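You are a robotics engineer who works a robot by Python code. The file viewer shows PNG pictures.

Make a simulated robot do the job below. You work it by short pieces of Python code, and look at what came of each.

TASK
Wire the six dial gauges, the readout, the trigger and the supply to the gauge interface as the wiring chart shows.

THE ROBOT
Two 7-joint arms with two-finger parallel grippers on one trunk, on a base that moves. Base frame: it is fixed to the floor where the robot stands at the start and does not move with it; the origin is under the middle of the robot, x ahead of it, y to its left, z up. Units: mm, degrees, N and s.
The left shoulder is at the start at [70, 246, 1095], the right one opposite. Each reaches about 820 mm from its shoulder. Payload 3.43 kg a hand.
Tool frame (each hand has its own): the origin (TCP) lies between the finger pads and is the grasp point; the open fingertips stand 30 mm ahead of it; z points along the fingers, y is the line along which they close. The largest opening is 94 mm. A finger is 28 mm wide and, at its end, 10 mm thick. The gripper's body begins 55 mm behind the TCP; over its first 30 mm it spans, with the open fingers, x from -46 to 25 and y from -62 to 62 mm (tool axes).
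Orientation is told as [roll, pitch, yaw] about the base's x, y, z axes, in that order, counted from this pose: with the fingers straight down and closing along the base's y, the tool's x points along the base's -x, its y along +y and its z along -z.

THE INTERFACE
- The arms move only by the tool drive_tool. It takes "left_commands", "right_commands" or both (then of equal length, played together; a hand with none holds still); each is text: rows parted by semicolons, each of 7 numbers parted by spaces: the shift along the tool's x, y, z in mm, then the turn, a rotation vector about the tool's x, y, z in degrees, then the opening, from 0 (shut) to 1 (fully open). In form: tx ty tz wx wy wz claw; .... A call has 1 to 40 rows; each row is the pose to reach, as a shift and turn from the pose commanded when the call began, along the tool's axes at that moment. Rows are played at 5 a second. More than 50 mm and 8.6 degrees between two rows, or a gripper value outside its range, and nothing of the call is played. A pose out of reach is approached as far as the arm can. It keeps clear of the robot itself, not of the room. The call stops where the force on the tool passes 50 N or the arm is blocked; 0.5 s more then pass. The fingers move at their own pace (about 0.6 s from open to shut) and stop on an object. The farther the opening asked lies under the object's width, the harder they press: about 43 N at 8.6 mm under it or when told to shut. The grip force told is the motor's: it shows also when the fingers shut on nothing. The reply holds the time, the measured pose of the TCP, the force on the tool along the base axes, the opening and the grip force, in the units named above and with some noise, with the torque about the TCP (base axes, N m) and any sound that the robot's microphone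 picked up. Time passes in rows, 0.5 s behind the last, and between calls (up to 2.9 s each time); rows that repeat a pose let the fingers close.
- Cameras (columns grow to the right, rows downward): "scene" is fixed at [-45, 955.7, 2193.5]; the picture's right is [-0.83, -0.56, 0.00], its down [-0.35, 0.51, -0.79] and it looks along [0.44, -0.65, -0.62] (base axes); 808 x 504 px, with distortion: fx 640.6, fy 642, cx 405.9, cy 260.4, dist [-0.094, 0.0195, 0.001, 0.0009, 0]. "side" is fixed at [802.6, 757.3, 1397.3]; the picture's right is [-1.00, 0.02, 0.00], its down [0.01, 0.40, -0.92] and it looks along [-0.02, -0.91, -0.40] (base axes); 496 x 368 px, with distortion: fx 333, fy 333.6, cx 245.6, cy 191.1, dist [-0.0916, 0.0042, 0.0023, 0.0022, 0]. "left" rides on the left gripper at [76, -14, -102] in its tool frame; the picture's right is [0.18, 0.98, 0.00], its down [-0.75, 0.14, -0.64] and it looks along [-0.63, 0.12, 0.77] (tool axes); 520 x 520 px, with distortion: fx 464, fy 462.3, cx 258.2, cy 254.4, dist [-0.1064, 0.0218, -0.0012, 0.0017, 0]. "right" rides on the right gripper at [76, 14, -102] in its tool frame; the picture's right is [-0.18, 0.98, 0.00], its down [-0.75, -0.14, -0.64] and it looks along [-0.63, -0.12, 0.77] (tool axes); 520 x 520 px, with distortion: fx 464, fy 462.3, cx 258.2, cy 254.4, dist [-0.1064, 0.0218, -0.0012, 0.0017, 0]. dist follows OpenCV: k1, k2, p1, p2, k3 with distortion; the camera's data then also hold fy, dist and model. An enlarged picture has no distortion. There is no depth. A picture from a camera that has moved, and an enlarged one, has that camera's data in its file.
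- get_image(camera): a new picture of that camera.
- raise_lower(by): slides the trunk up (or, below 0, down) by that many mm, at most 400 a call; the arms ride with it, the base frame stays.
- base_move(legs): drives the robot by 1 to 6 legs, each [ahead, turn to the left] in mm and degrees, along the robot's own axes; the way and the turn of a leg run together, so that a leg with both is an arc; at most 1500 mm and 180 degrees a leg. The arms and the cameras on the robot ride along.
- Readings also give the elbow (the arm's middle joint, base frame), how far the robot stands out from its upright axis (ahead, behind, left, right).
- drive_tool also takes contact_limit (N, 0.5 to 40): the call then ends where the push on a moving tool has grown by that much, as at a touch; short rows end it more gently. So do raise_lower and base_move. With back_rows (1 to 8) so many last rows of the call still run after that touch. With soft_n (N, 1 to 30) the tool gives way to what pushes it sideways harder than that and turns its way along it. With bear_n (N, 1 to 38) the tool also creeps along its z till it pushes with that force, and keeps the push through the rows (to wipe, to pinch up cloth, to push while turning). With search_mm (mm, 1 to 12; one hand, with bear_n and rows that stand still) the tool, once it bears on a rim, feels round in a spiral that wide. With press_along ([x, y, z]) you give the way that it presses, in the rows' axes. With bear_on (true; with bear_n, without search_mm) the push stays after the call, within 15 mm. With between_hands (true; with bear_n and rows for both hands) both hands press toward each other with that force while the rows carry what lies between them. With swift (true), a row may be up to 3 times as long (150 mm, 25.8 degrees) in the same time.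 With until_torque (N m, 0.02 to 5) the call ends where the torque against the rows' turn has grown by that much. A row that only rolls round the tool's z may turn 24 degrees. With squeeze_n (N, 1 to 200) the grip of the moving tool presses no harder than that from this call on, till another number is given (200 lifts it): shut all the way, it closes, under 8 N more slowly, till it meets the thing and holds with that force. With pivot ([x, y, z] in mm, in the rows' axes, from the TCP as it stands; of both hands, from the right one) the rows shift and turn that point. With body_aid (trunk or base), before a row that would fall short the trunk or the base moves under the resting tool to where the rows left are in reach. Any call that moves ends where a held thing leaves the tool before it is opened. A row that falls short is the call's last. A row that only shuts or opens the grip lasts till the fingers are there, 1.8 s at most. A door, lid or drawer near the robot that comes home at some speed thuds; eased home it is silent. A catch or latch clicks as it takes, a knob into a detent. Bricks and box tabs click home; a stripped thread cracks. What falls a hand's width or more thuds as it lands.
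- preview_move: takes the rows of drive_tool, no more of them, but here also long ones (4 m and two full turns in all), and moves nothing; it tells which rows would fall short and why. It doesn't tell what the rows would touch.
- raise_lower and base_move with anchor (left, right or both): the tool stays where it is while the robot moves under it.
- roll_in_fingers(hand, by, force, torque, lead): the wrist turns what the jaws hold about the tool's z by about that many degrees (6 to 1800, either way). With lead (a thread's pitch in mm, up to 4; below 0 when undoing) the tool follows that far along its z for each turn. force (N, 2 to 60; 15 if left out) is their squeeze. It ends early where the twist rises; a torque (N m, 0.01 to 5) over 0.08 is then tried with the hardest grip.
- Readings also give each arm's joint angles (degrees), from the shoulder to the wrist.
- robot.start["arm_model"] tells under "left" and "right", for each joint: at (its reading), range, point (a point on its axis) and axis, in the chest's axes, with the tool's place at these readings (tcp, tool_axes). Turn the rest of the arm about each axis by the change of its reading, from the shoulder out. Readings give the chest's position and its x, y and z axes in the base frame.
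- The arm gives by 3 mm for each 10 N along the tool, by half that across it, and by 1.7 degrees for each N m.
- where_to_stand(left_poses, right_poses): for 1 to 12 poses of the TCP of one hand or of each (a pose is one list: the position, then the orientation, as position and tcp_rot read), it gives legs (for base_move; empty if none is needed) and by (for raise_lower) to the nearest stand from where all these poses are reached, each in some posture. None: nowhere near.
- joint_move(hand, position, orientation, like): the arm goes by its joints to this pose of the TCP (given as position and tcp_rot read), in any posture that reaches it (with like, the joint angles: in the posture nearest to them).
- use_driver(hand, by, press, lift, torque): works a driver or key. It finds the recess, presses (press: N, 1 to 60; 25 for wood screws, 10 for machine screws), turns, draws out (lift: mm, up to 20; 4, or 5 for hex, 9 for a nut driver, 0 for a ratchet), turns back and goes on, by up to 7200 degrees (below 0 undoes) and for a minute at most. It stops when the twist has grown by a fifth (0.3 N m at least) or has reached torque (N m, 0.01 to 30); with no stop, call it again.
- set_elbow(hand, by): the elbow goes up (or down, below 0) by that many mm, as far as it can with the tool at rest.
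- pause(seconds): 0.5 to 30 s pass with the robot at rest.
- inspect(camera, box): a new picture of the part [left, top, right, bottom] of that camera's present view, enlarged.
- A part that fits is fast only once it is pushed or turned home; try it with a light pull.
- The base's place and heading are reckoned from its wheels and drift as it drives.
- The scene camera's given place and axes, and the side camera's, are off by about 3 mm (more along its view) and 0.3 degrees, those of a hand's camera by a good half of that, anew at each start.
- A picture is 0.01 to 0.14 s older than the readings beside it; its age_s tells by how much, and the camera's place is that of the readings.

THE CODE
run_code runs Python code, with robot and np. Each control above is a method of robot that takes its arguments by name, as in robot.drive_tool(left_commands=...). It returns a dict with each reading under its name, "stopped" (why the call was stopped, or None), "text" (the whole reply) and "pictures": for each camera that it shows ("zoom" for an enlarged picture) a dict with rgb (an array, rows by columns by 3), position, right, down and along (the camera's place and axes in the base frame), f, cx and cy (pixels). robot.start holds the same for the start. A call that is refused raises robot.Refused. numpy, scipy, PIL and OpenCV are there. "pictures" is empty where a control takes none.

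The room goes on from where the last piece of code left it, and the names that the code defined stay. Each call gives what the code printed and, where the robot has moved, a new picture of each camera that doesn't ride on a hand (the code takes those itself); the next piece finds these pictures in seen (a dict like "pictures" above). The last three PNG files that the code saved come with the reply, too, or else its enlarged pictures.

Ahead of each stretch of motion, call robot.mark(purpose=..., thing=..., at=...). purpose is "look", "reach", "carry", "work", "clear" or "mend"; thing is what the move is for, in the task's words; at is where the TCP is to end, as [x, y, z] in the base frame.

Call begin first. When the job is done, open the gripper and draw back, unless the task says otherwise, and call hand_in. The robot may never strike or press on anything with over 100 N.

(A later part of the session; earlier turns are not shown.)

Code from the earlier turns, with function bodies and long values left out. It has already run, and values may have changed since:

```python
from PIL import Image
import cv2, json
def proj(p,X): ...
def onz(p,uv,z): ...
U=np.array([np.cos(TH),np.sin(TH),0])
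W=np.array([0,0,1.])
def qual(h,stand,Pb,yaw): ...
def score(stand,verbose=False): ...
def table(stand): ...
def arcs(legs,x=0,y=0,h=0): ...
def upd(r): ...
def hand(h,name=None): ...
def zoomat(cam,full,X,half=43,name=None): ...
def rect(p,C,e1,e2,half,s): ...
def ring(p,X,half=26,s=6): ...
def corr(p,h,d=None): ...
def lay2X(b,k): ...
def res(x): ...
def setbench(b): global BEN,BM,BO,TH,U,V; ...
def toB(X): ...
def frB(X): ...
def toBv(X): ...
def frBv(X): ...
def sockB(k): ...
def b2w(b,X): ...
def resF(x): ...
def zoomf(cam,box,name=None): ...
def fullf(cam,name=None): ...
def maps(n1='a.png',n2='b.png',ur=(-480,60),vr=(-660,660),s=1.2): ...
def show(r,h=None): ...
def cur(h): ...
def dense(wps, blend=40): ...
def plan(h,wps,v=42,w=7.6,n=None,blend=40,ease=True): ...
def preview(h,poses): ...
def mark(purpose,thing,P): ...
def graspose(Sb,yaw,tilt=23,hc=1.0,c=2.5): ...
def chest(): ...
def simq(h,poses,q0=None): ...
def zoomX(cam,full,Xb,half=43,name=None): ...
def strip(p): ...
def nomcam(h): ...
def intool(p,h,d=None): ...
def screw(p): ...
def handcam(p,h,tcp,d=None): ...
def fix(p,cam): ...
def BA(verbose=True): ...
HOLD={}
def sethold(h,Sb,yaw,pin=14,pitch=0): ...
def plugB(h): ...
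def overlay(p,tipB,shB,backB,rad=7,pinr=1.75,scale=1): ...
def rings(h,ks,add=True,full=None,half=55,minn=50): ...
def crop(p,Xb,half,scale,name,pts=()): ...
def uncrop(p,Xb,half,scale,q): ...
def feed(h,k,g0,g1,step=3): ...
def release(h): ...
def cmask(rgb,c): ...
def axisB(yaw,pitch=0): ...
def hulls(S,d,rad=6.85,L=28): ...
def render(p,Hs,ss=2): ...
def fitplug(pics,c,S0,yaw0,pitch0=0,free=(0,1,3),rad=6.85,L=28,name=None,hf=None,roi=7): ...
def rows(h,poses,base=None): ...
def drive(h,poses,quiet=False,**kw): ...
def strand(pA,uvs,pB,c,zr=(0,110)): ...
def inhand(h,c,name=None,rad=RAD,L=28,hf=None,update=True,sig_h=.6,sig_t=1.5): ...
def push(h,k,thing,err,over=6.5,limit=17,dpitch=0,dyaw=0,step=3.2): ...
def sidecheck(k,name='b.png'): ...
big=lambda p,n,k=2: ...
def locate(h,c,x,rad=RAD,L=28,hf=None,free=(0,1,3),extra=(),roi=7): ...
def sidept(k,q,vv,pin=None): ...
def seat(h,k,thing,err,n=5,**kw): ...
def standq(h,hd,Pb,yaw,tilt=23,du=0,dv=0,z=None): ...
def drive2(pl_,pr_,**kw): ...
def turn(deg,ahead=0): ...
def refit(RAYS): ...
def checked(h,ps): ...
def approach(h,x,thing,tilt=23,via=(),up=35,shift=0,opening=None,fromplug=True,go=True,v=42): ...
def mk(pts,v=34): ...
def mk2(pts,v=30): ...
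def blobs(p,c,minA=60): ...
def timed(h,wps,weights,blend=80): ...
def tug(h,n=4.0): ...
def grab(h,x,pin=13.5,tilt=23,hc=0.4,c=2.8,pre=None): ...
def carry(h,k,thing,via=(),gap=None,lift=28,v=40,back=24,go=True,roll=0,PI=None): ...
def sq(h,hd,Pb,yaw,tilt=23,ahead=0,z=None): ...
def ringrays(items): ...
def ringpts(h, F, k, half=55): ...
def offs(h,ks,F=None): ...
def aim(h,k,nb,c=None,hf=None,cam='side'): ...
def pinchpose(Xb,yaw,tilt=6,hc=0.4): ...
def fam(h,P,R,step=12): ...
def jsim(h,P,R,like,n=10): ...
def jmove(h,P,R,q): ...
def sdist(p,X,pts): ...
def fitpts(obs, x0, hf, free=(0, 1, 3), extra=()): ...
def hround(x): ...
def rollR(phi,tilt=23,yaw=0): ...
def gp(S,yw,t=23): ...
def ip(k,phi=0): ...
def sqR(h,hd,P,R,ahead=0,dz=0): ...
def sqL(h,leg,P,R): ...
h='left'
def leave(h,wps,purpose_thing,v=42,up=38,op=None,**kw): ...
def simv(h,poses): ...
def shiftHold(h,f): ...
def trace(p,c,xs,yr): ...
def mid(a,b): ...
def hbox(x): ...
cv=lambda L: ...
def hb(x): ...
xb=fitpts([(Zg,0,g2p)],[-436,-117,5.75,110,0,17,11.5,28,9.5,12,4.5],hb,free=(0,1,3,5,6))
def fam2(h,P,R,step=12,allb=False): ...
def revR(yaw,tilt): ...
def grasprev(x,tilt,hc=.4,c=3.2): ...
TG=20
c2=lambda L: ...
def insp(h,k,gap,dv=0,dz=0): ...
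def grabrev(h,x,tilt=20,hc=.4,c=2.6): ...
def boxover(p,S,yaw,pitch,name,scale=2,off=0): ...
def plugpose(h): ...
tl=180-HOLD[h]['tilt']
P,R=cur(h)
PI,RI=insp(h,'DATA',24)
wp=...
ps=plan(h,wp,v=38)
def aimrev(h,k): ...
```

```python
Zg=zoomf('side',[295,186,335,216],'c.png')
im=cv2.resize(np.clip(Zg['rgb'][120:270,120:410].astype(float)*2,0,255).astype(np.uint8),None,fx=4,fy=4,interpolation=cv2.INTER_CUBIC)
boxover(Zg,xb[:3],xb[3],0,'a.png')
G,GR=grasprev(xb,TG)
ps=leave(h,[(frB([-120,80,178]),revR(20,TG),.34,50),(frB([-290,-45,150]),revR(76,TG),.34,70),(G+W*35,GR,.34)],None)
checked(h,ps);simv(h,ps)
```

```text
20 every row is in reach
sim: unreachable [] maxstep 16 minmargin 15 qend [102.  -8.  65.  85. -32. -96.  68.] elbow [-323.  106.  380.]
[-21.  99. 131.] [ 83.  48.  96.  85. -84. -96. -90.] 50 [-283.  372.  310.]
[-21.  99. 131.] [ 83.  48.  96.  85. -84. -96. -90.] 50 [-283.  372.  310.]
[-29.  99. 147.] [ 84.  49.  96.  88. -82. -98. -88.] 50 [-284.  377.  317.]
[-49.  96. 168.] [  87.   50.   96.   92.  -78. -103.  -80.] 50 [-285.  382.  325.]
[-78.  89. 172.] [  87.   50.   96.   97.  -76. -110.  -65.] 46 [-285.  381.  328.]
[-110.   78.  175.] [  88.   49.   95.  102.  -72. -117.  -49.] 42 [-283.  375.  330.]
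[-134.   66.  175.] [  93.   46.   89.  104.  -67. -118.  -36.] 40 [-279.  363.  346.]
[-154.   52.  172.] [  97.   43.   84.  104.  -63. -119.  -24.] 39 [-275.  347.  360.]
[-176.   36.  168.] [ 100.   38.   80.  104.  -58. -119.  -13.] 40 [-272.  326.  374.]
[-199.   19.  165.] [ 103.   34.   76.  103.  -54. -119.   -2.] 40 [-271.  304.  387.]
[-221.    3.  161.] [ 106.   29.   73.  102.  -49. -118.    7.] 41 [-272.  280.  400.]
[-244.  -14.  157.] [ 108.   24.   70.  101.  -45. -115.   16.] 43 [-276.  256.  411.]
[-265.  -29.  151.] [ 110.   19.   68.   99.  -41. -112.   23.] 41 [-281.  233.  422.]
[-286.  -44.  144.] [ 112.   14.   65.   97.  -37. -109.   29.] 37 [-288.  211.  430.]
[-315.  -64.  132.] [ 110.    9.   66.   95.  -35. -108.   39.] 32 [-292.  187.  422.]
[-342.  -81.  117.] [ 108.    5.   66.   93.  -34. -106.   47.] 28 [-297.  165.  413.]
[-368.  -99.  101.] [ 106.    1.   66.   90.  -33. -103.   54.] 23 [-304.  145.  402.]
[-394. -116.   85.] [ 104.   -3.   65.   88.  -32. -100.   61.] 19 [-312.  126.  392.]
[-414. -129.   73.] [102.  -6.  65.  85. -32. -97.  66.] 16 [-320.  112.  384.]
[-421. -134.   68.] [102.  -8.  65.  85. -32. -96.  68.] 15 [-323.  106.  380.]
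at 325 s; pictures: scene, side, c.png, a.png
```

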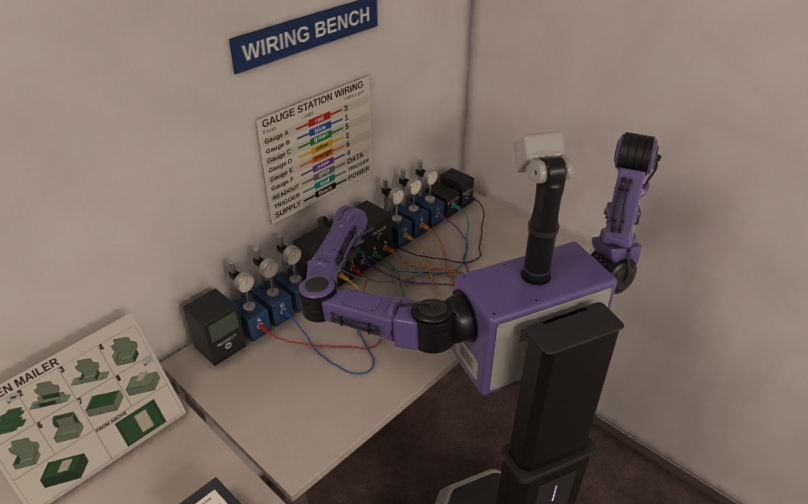

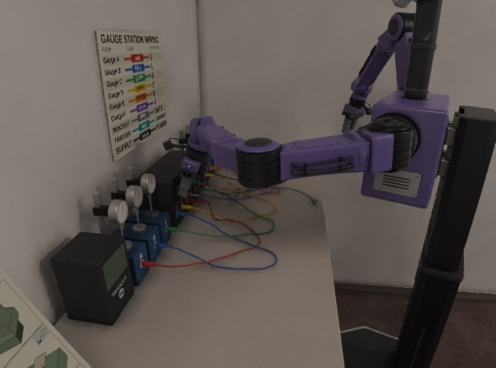

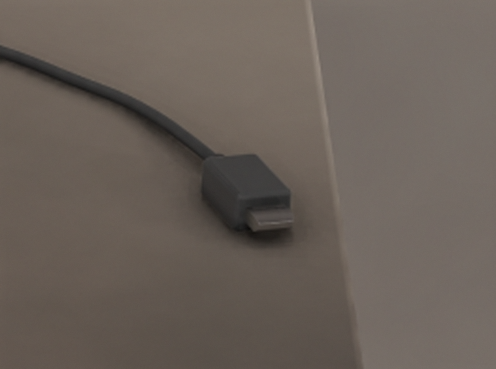

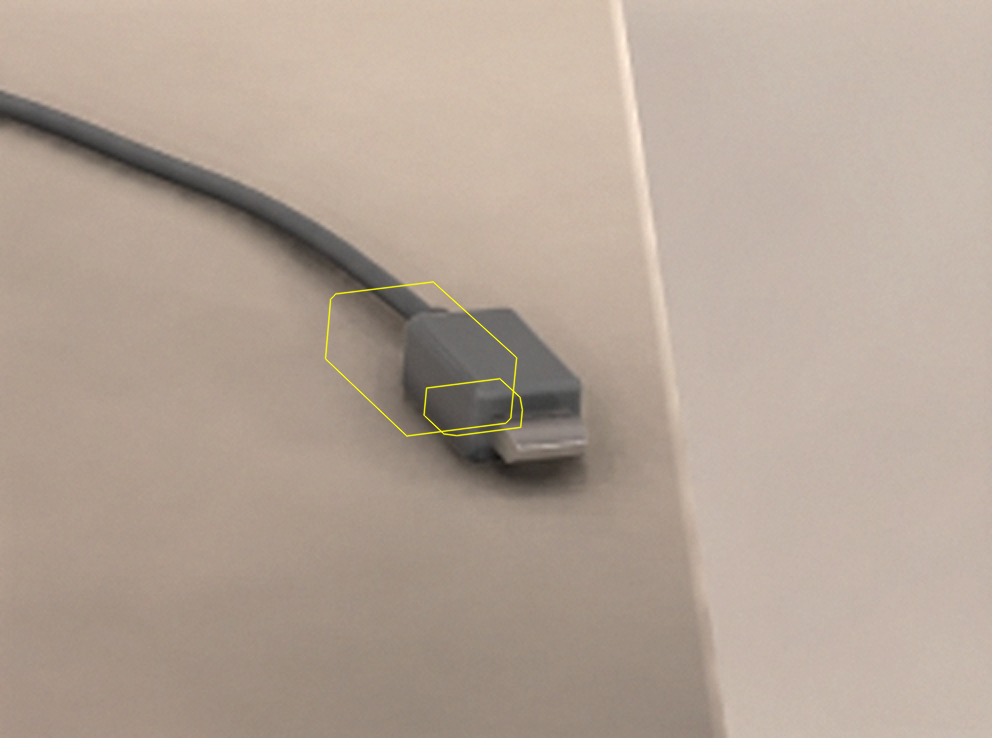

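```python
xb=fitpts([(Zg,0,c2([(418,312),(465,310),(510,308),(545,342),(581,380),(580,410),(466,458),(435,426),(404,388),(406,325)]))],[-446,-100,5.8,110,0,17.8,11.6,27.9,9.1,12,4.5],hbox,free=(0,1,3))
print('table edge',[toB(onz(Zg,np.array(uv)/2,BO[2])).round() for uv in [(622,0),(725,735)]])
xb[1]+=2
G,GR=grasprev(xb,TG)
ps=leave(h,[(frB([-120,80,178]),revR(20,TG),.34,50),(frB([-295,-40,150]),revR(74,TG),.34,70),(G+W*35,GR,.34)],None)
checked(h,ps)
mark('reach','grey plug for READOUT',G);r=drive(h,ps);print(toB(G+W*35))
F=fullf(h,'a.png');Za=zoomX(h,F,xb[:3]-axisB(xb[3])*10,85);big(Za,'b.png')
Zs=zoomf('side',[165,150,335,276],'c.png')
```

```text
fit [-444.67, -102.09, 5.8, 109.71, 0.0, 17.8, 11.6, 27.9, 9.1, 12.0, 4.5] res 0.2 0.48
table edge [array([-469., -282.,    0.]), array([-469.,  -17.,    0.])]
20 every row is in reach
sim: unreachable [] maxstep 15 minmargin 14 qend [105.  -9.  63.  88. -31. -93.  64.] elbow [-328.  104.  394.]
t=329.8 stop=None
 left: B[-438.9 -128.3   71.7] rpyB[ -0.2  20.  -70.4] F_B[ 0.  -0.7  0.2] w=31.5 g=0.1 q=[103  -8  66  88 -32 -96  67] el[-327  107  385]
  >> left joints allow a turn about the tool's z of: [280.0, -90.0]
[-435.7 -125.1   68.4]
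at 330 s; pictures: scene, side, a.png, b.png, c.png
```

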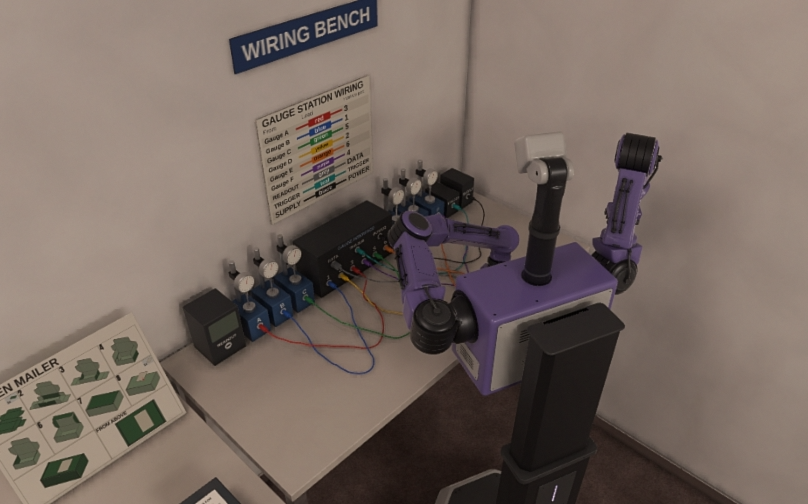

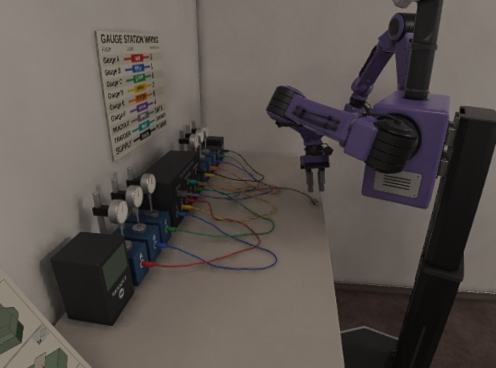

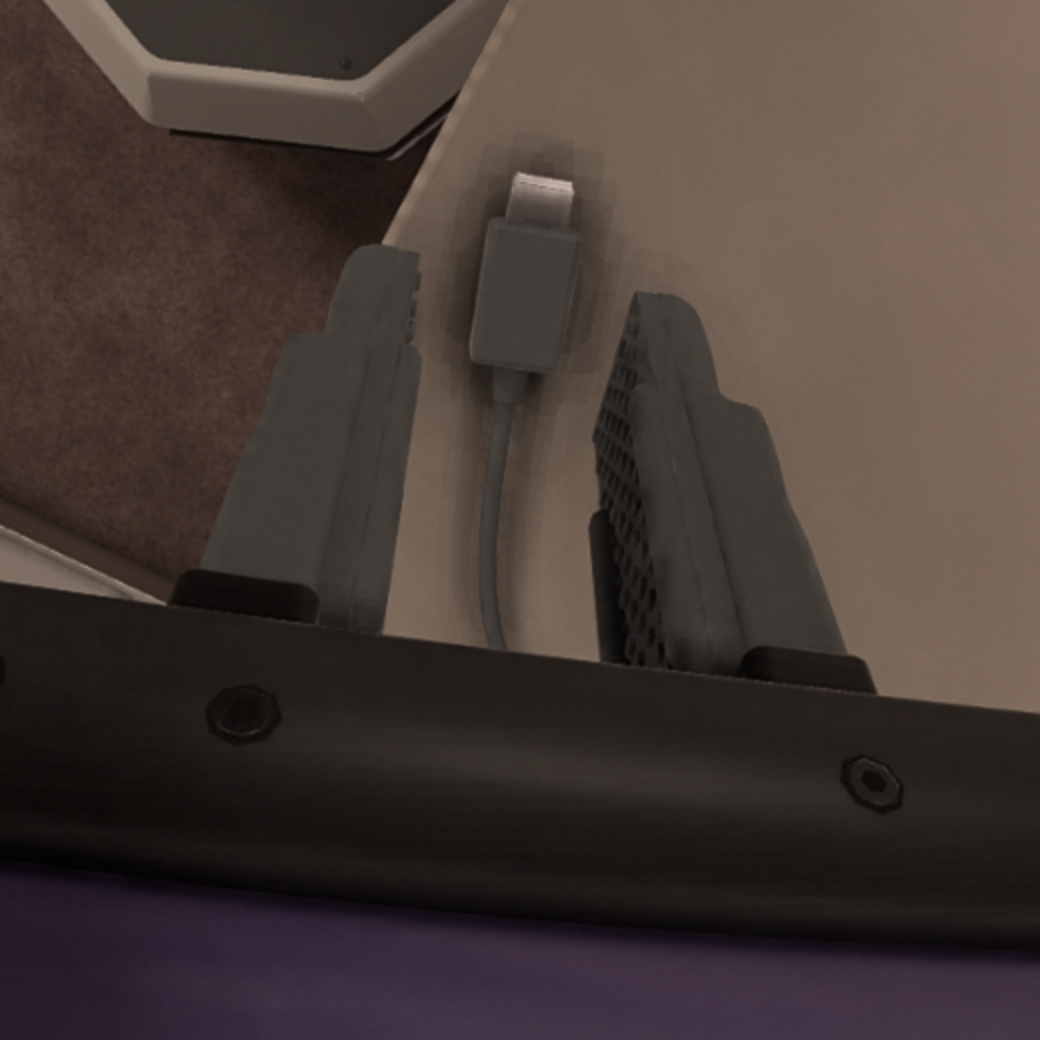

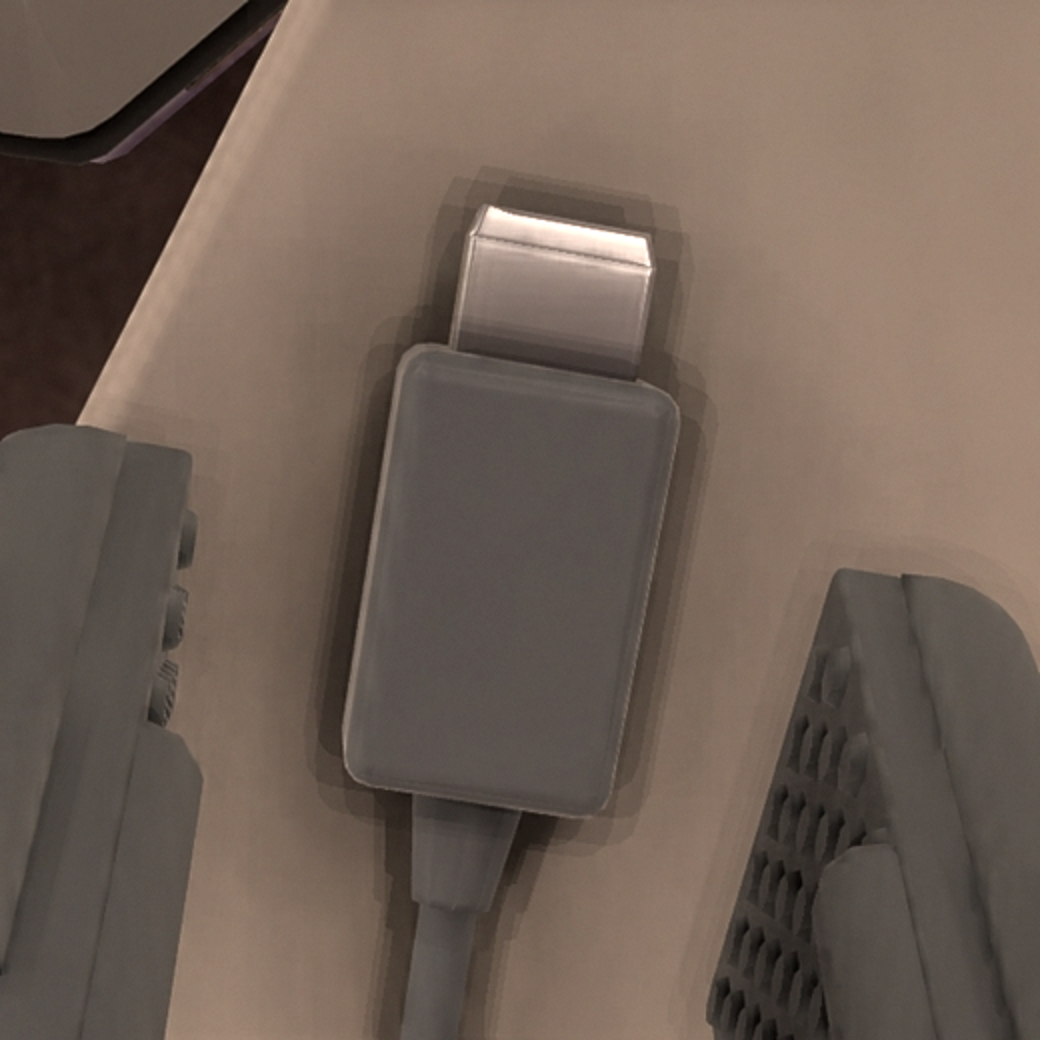

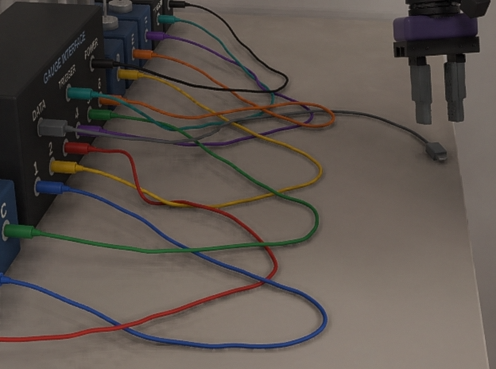

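```python
bp=c2([(399,365),(380,500),(360,630),(343,760),(679,410),(660,540),(635,680),(610,798),(420,344),(445,345),(640,380),(665,390),(362,784),(405,791),(525,811),(590,818)])
tp=c2([(452,340),(469,236),(638,372),(653,265),(490,206),(565,220),(645,235)])
xb=fitpts([(Za,0,bp),(Za,1,tp)],[-444.7,-100,5.8,110,0,17.8,11.6,27.9,9.1,12,4.5],hbox,free=(0,1,3,5,7))
def bigz(cam,box,name,s=2.5,g=1.8):
    p=zoomf(cam,box);Image.fromarray(cv2.resize(np.clip(p['rgb'].astype(float)*g,0,255).astype(np.uint8),None,fx=s,fy=s,interpolation=cv2.INTER_CUBIC)).save(name);return p
Zs=bigz('side',[210,165,295,215],'a.png')
Zc=bigz('scene',[345,235,480,320],'b.png',1.6,1.5)
```

```text
fit [-445.3, -99.85, 5.8, 110.26, 0.0, 17.9, 11.6, 27.92, 9.1, 12.0, 4.5] res 0.07 0.25
at 330 s; pictures: a.png, b.png
```

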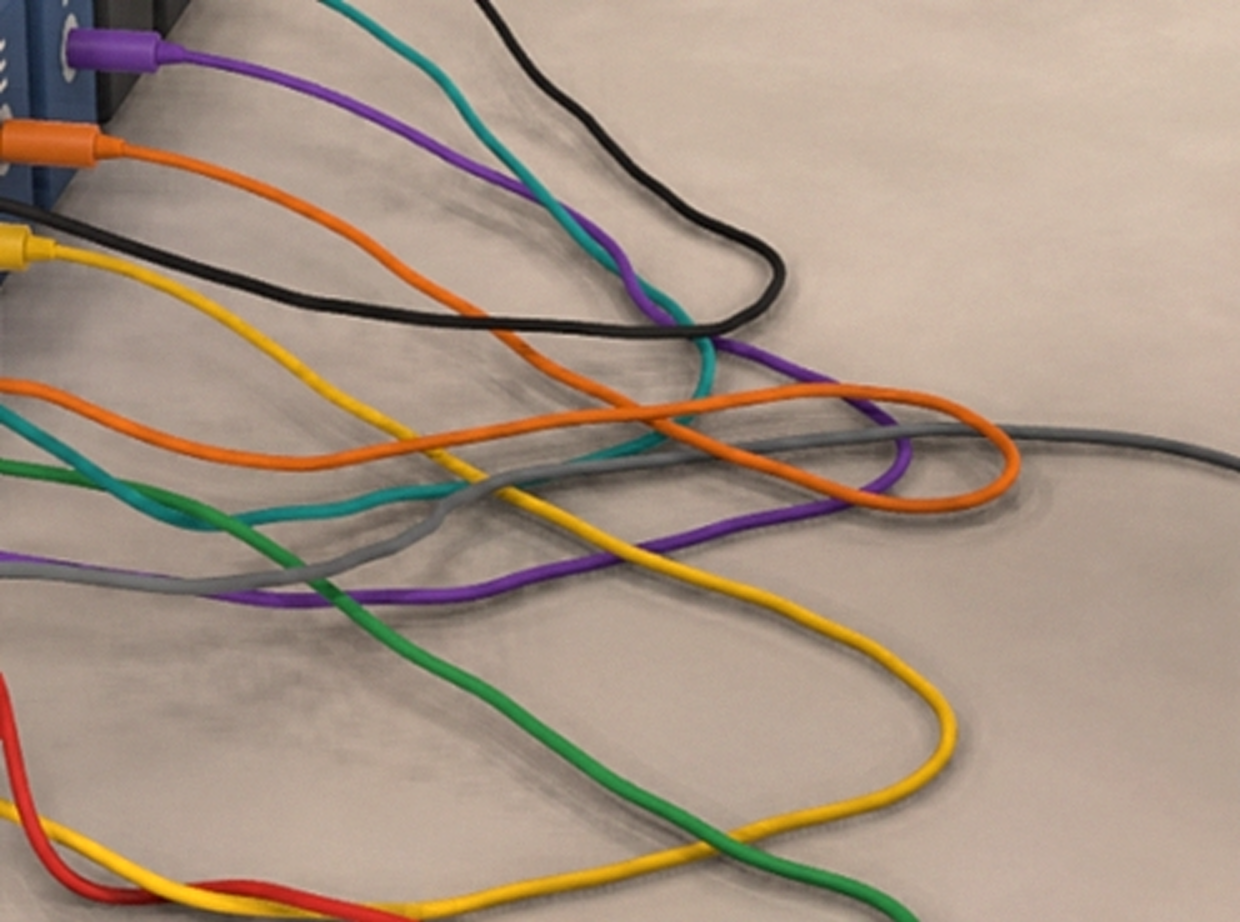

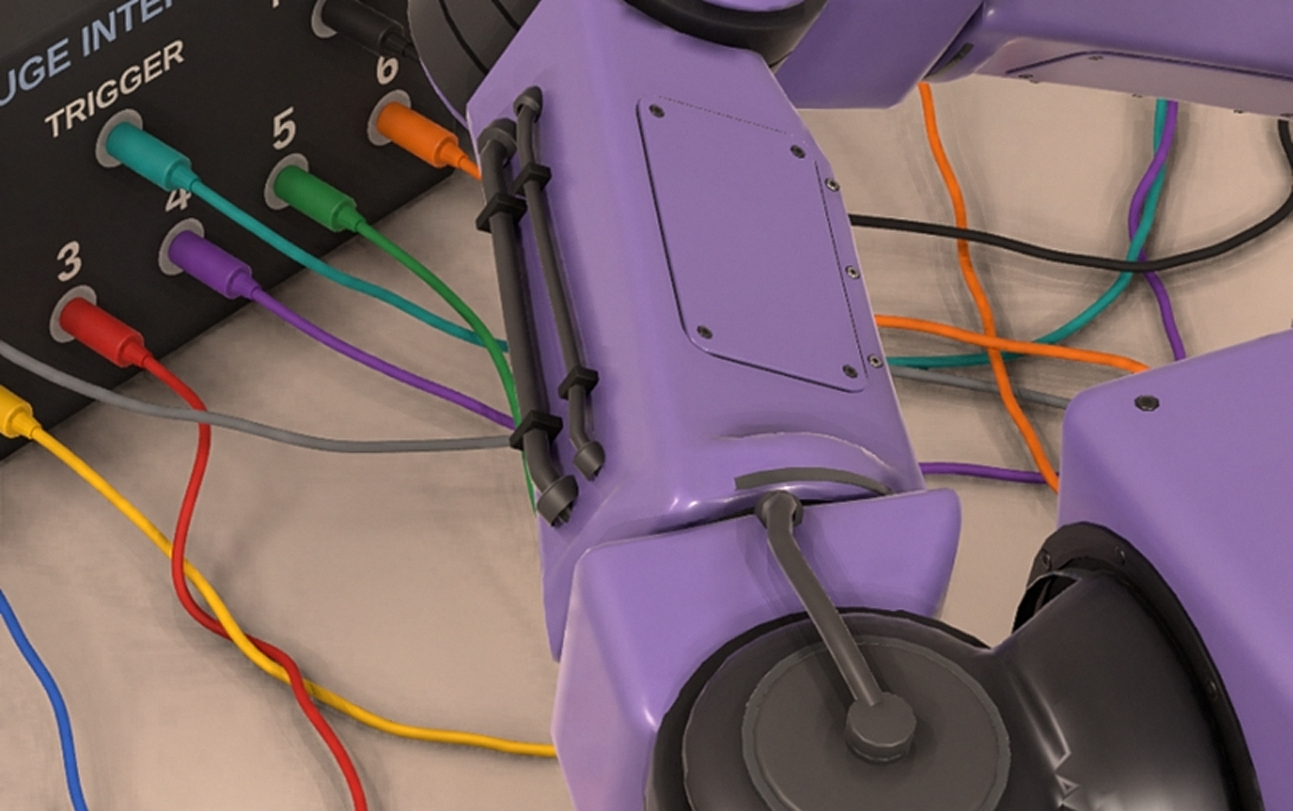

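```python
r=grabrev(h,xb,TG)
F=fullf(h,'a.png');Za=zoomX(h,F,plugB(h)[1],75);_=boxover(Za,*plugpose(h),'b.png')
tl=180-HOLD[h]['tilt'];P,R=cur(h);PI,RI=insp(h,'READOUT',27)
wp=[(P+W*24+U*3,revR(109,tl),0,14),(frB([-400,-45,84]),revR(102,tl),0,50),(frB([-275,95,115]),revR(76,tl),0,70),(frB([-165,290,118]),revR(44,tl),0,70),(frB([-115,465,100]),revR(15,tl),0,40),(PI-U*20+W*3,revR(3,tl),0,18),(PI,RI,0)]
ps=plan(h,wp,v=38);checked(h,ps);simv(h,ps)
```

```text
down: err [-2.9 -2.7  0.7] Fz 0.2
t=332.3 stop=None
 left: B[-436.6 -123.2   33.3] rpyB[ -0.1  19.9 -69.9] F_B[-0.7 -0.4  0. ] w=16.5 g=43.3 q=[ 98  -8  63  87 -37 -93  66] el[-324  102  359]
  >> left joints allow a turn about the tool's z of: [280.0, -100.0]
target [-436.3 -124.3   33.4]
in hand: shoulder [14.1 -0.1 34.4] axis tilt 160.1 yaw off -0.1
23 every row is in reach
sim: unreachable [] maxstep 33 minmargin 15 qend [ 105.   95.   63.   85.  -76.  -69. -147.] elbow [-443.  541.  321.]
[-434. -123.   50.] [100.  -8.  64.  88. -36. -94.  66.] 15 [-323.  106.  371.]
[-423.  -98.   66.] [103.  -2.  65.  94. -36. -96.  65.] 20 [-310.  130.  384.]
[-408.  -66.   77.] [105.   4.  65. 101. -38. -97.  63.] 27 [-296.  161.  395.]
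[-390.  -36.   85.] [107.  11.  64. 107. -39. -98.  60.] 33 [-287.  192.  404.]
[-367.   -8.   92.] [109.  17.  63. 111. -41. -99.  53.] 32 [-282.  222.  412.]
[-343.   19.   98.] [ 111.   22.   61.  114.  -43. -100.   46.] 29 [-280.  252.  420.]
[-318.   46.  104.] [ 110.   30.   62.  117.  -46. -104.   41.] 26 [-277.  289.  412.]
[-295.   75.  109.] [ 109.   37.   63.  120.  -49. -108.   35.] 24 [-279.  325.  403.]
[-273.  104.  113.] [ 109.   45.   63.  122.  -52. -112.   28.] 22 [-286.  361.  394.]
[-253.  135.  115.] [ 108.   52.   63.  124.  -56. -114.   19.] 20 [-298.  397.  384.]
[-235.  167.  116.] [ 108.   60.   64.  126.  -61. -115.    9.] 18 [-315.  431.  374.]
[-216.  199.  117.] [ 108.   68.   64.  126.  -65. -115.   -2.] 17 [-336.  461.  363.]
[-198.  231.  117.] [ 107.   75.   65.  126.  -70. -113.  -15.] 17 [-359.  486.  352.]
[-181.  264.  117.] [ 103.   82.   69.  126.  -75. -111.  -28.] 18 [-384.  508.  340.]
[-166.  297.  116.] [  71.   88.  102.  124.  -79. -108.  -42.] 19 [-409.  525.  327.]
[-154.  332.  113.] [  88.   93.   84.  122.  -83. -101.  -57.] 21 [-432.  537.  331.]
[-143.  367.  110.] [ 86.  98.  86. 120. -85. -94. -72.] 24 [-454.  546.  333.]
[-133.  402.  106.] [ 88. 101.  84. 116. -86. -88. -87.] 27 [-472.  553.  332.]
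[-123.  437.  103.] [  92.  104.   80.  111.  -86.  -83. -103.] 32 [-485.  556.  327.]
[-108.  467.   96.] [  87.  104.   83.  105.  -83.  -76. -118.] 39 [-485.  556.  333.]
[-84. 490.  82.] [  89.  101.   79.   95.  -80.  -71. -134.] 38 [-470.  552.  329.]
[-63. 500.  74.] [  90.   97.   77.   88.  -77.  -68. -144.] 28 [-452.  545.  327.]
[-52. 500.  73.] [ 105.   95.   63.   85.  -76.  -69. -147.] 25 [-443.  541.  321.]
at 332 s; pictures: scene, side, a.png, b.png
```

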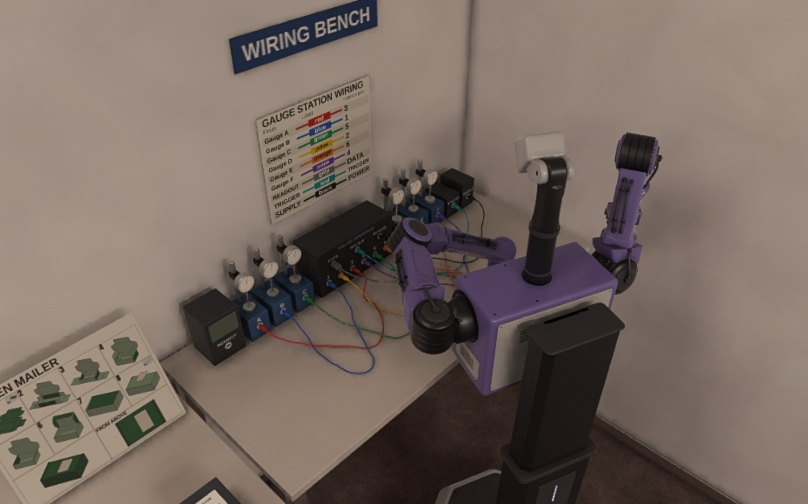

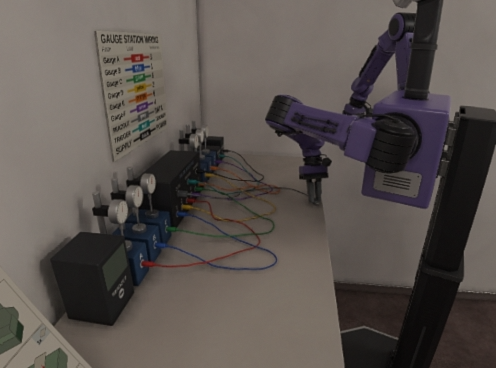

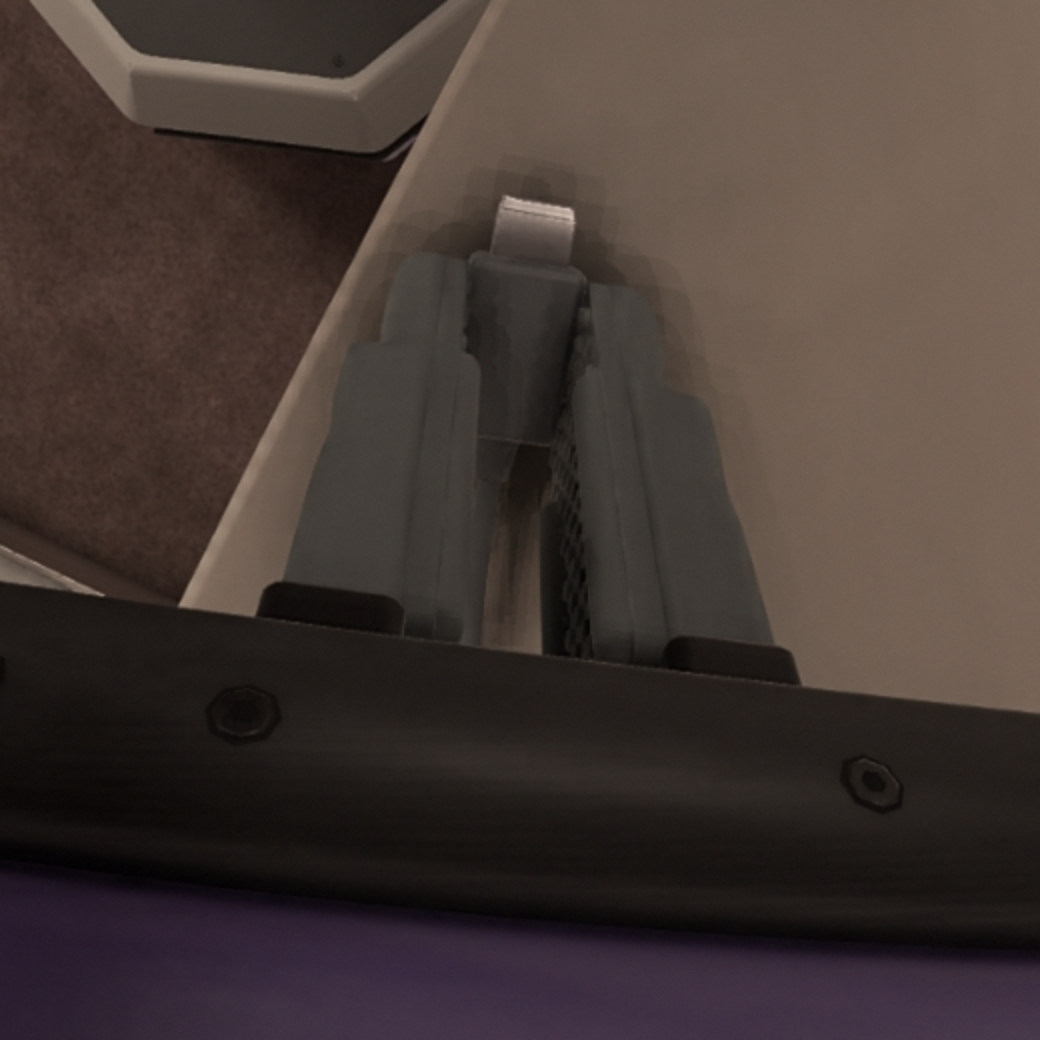

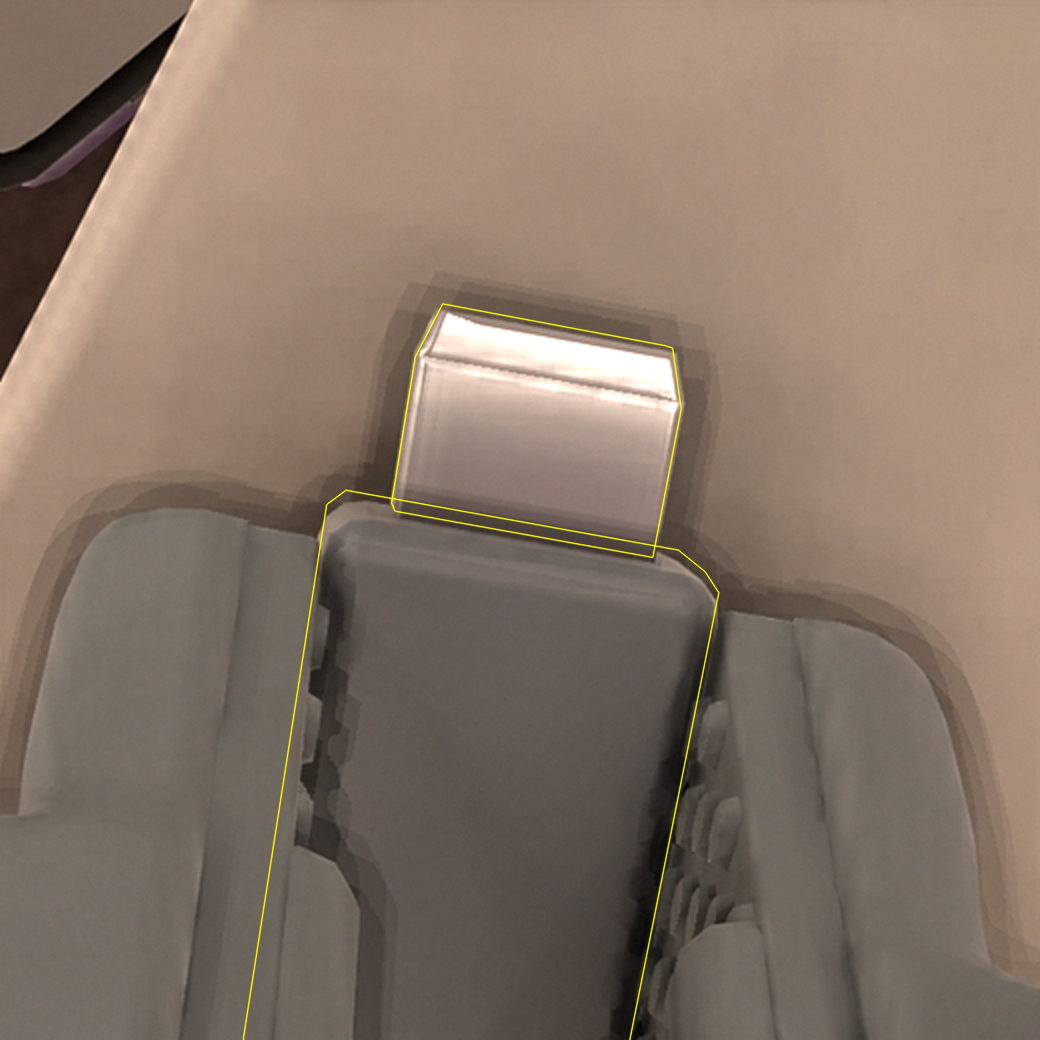

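```python
shiftHold(h,-.3);HOLD[h]['roll']=0;PI,RI=insp(h,'READOUT',27)
ps=plan(h,wp[:3]+[(frB([-200,228,117]),revR(54,tl),0)],v=38);checked(h,ps)
mark('carry','grey plug to READOUT',insp(h,'READOUT',0)[0]);r=drive(h,ps)
Zc=bigz('scene',[335,235,485,345],'b.png',1.5,1.5)
Zs=bigz('side',[200,160,310,240],'a.png',2)
```

```text
14 every row is in reach
sim: unreachable [] maxstep 11 minmargin 15 qend [ 106.   74.   66.  126.  -70. -114.  -14.] elbow [-357.  485.  351.]
t=335.7 stop=None
 left: B[-200.   226.3  118.5] rpyB[   0.3   20.  -125.9] F_B[ 0.  -0.7  0.3] w=16.5 g=43.4 q=[ 112   74   60  127  -70 -112  -14] el[-360  484  356]
  >> left joints allow a turn about the tool's z of: [160.0, -190.0]
at 336 s; pictures: scene, side, b.png, a.png
```

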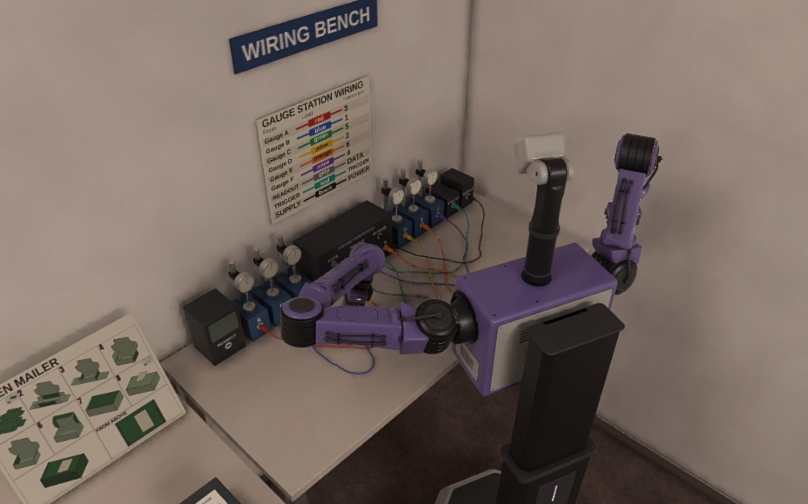

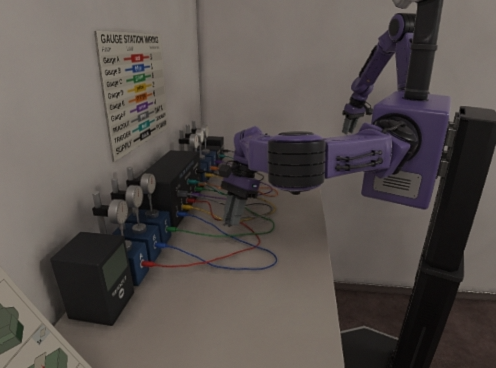

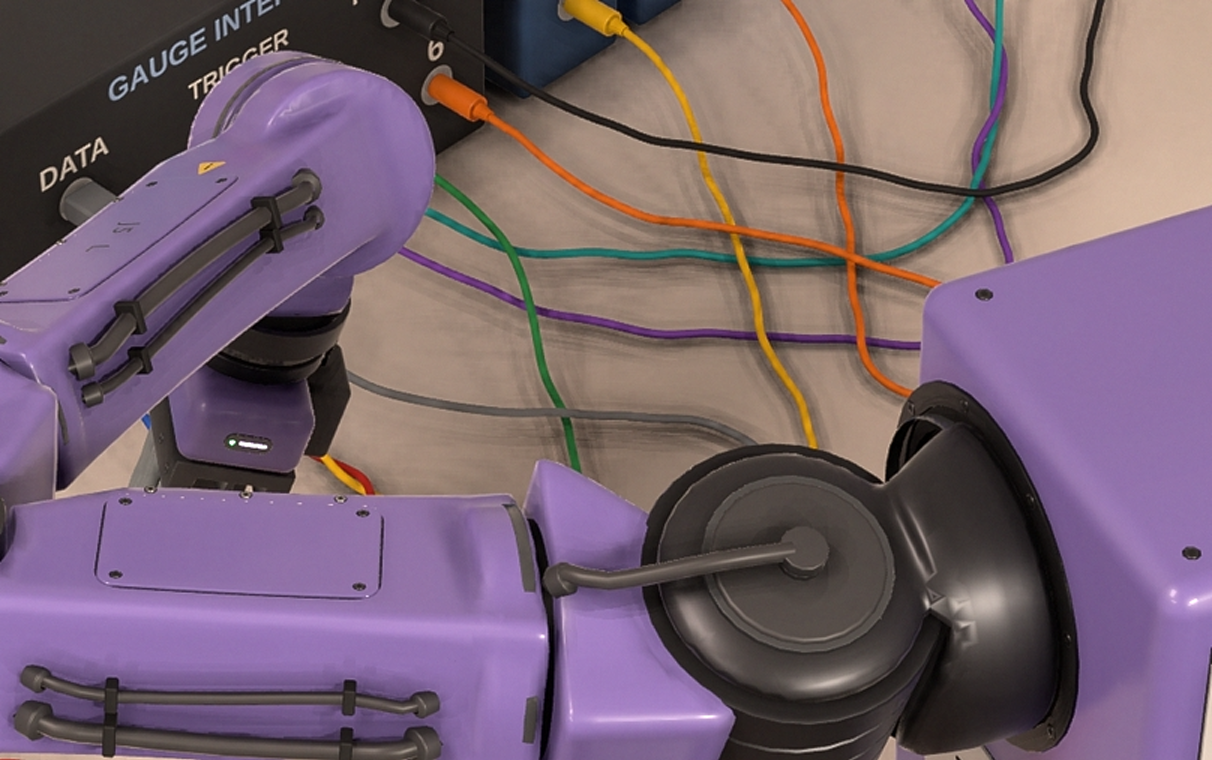

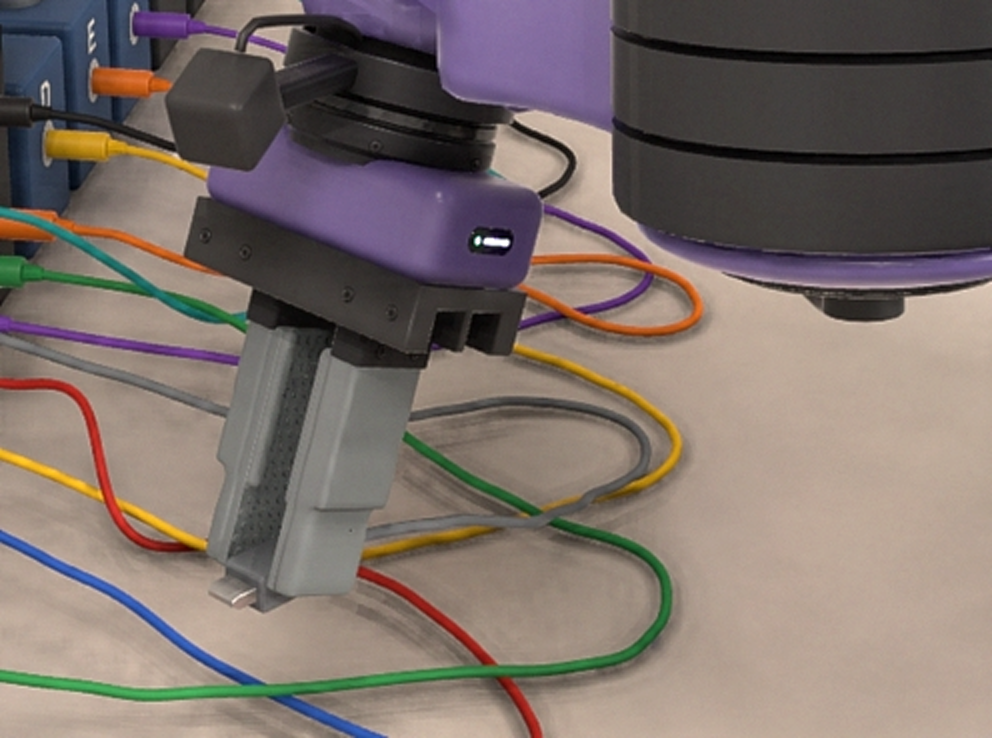

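```python
ps=plan(h,[(frB([-150,340,115]),revR(36,tl),0,60),(frB([-112,468,100]),revR(14,tl),0,40),(PI-U*20+W*3,revR(3,tl),0,18),(PI,RI,0)],v=36);checked(h,ps)
r=drive(h,ps);print(toB(PI),plugB(h))
Za,Zs=aimrev(h,'READOUT')
```

```text
11 every row is in reach
sim: unreachable [] maxstep 47 minmargin 17 qend [ 104.   95.   64.   85.  -76.  -69. -147.] elbow [-443.  541.  319.]
t=338.4 stop=None
 left: B[-52.7 502.   70. ] rpyB[   0.1   20.1 -180. ] F_B[-0.1  0.1 -0.3] w=16.5 g=43.3 q=[ 115   96   55   85  -77  -70 -147] el[-444  545  317]
  >> left joints allow a turn about the tool's z of: [20.0, -320.0]
[-51.7 500.   72.5] (array([-18.8, 501.9,  42.6]), array([-27.9, 501.9,  42.6]), array([-55.9, 501.9,  42.5]))
pose [-27.9 501.9  42.6] -0.01820703238487575 0.19981758071957914 px per mm: up [ -1.9 -10.5] left [-6.3  9.3] fwd [-12.6  -1.4]
at 338 s; pictures: scene, side, c.png, a.png, b.png
```

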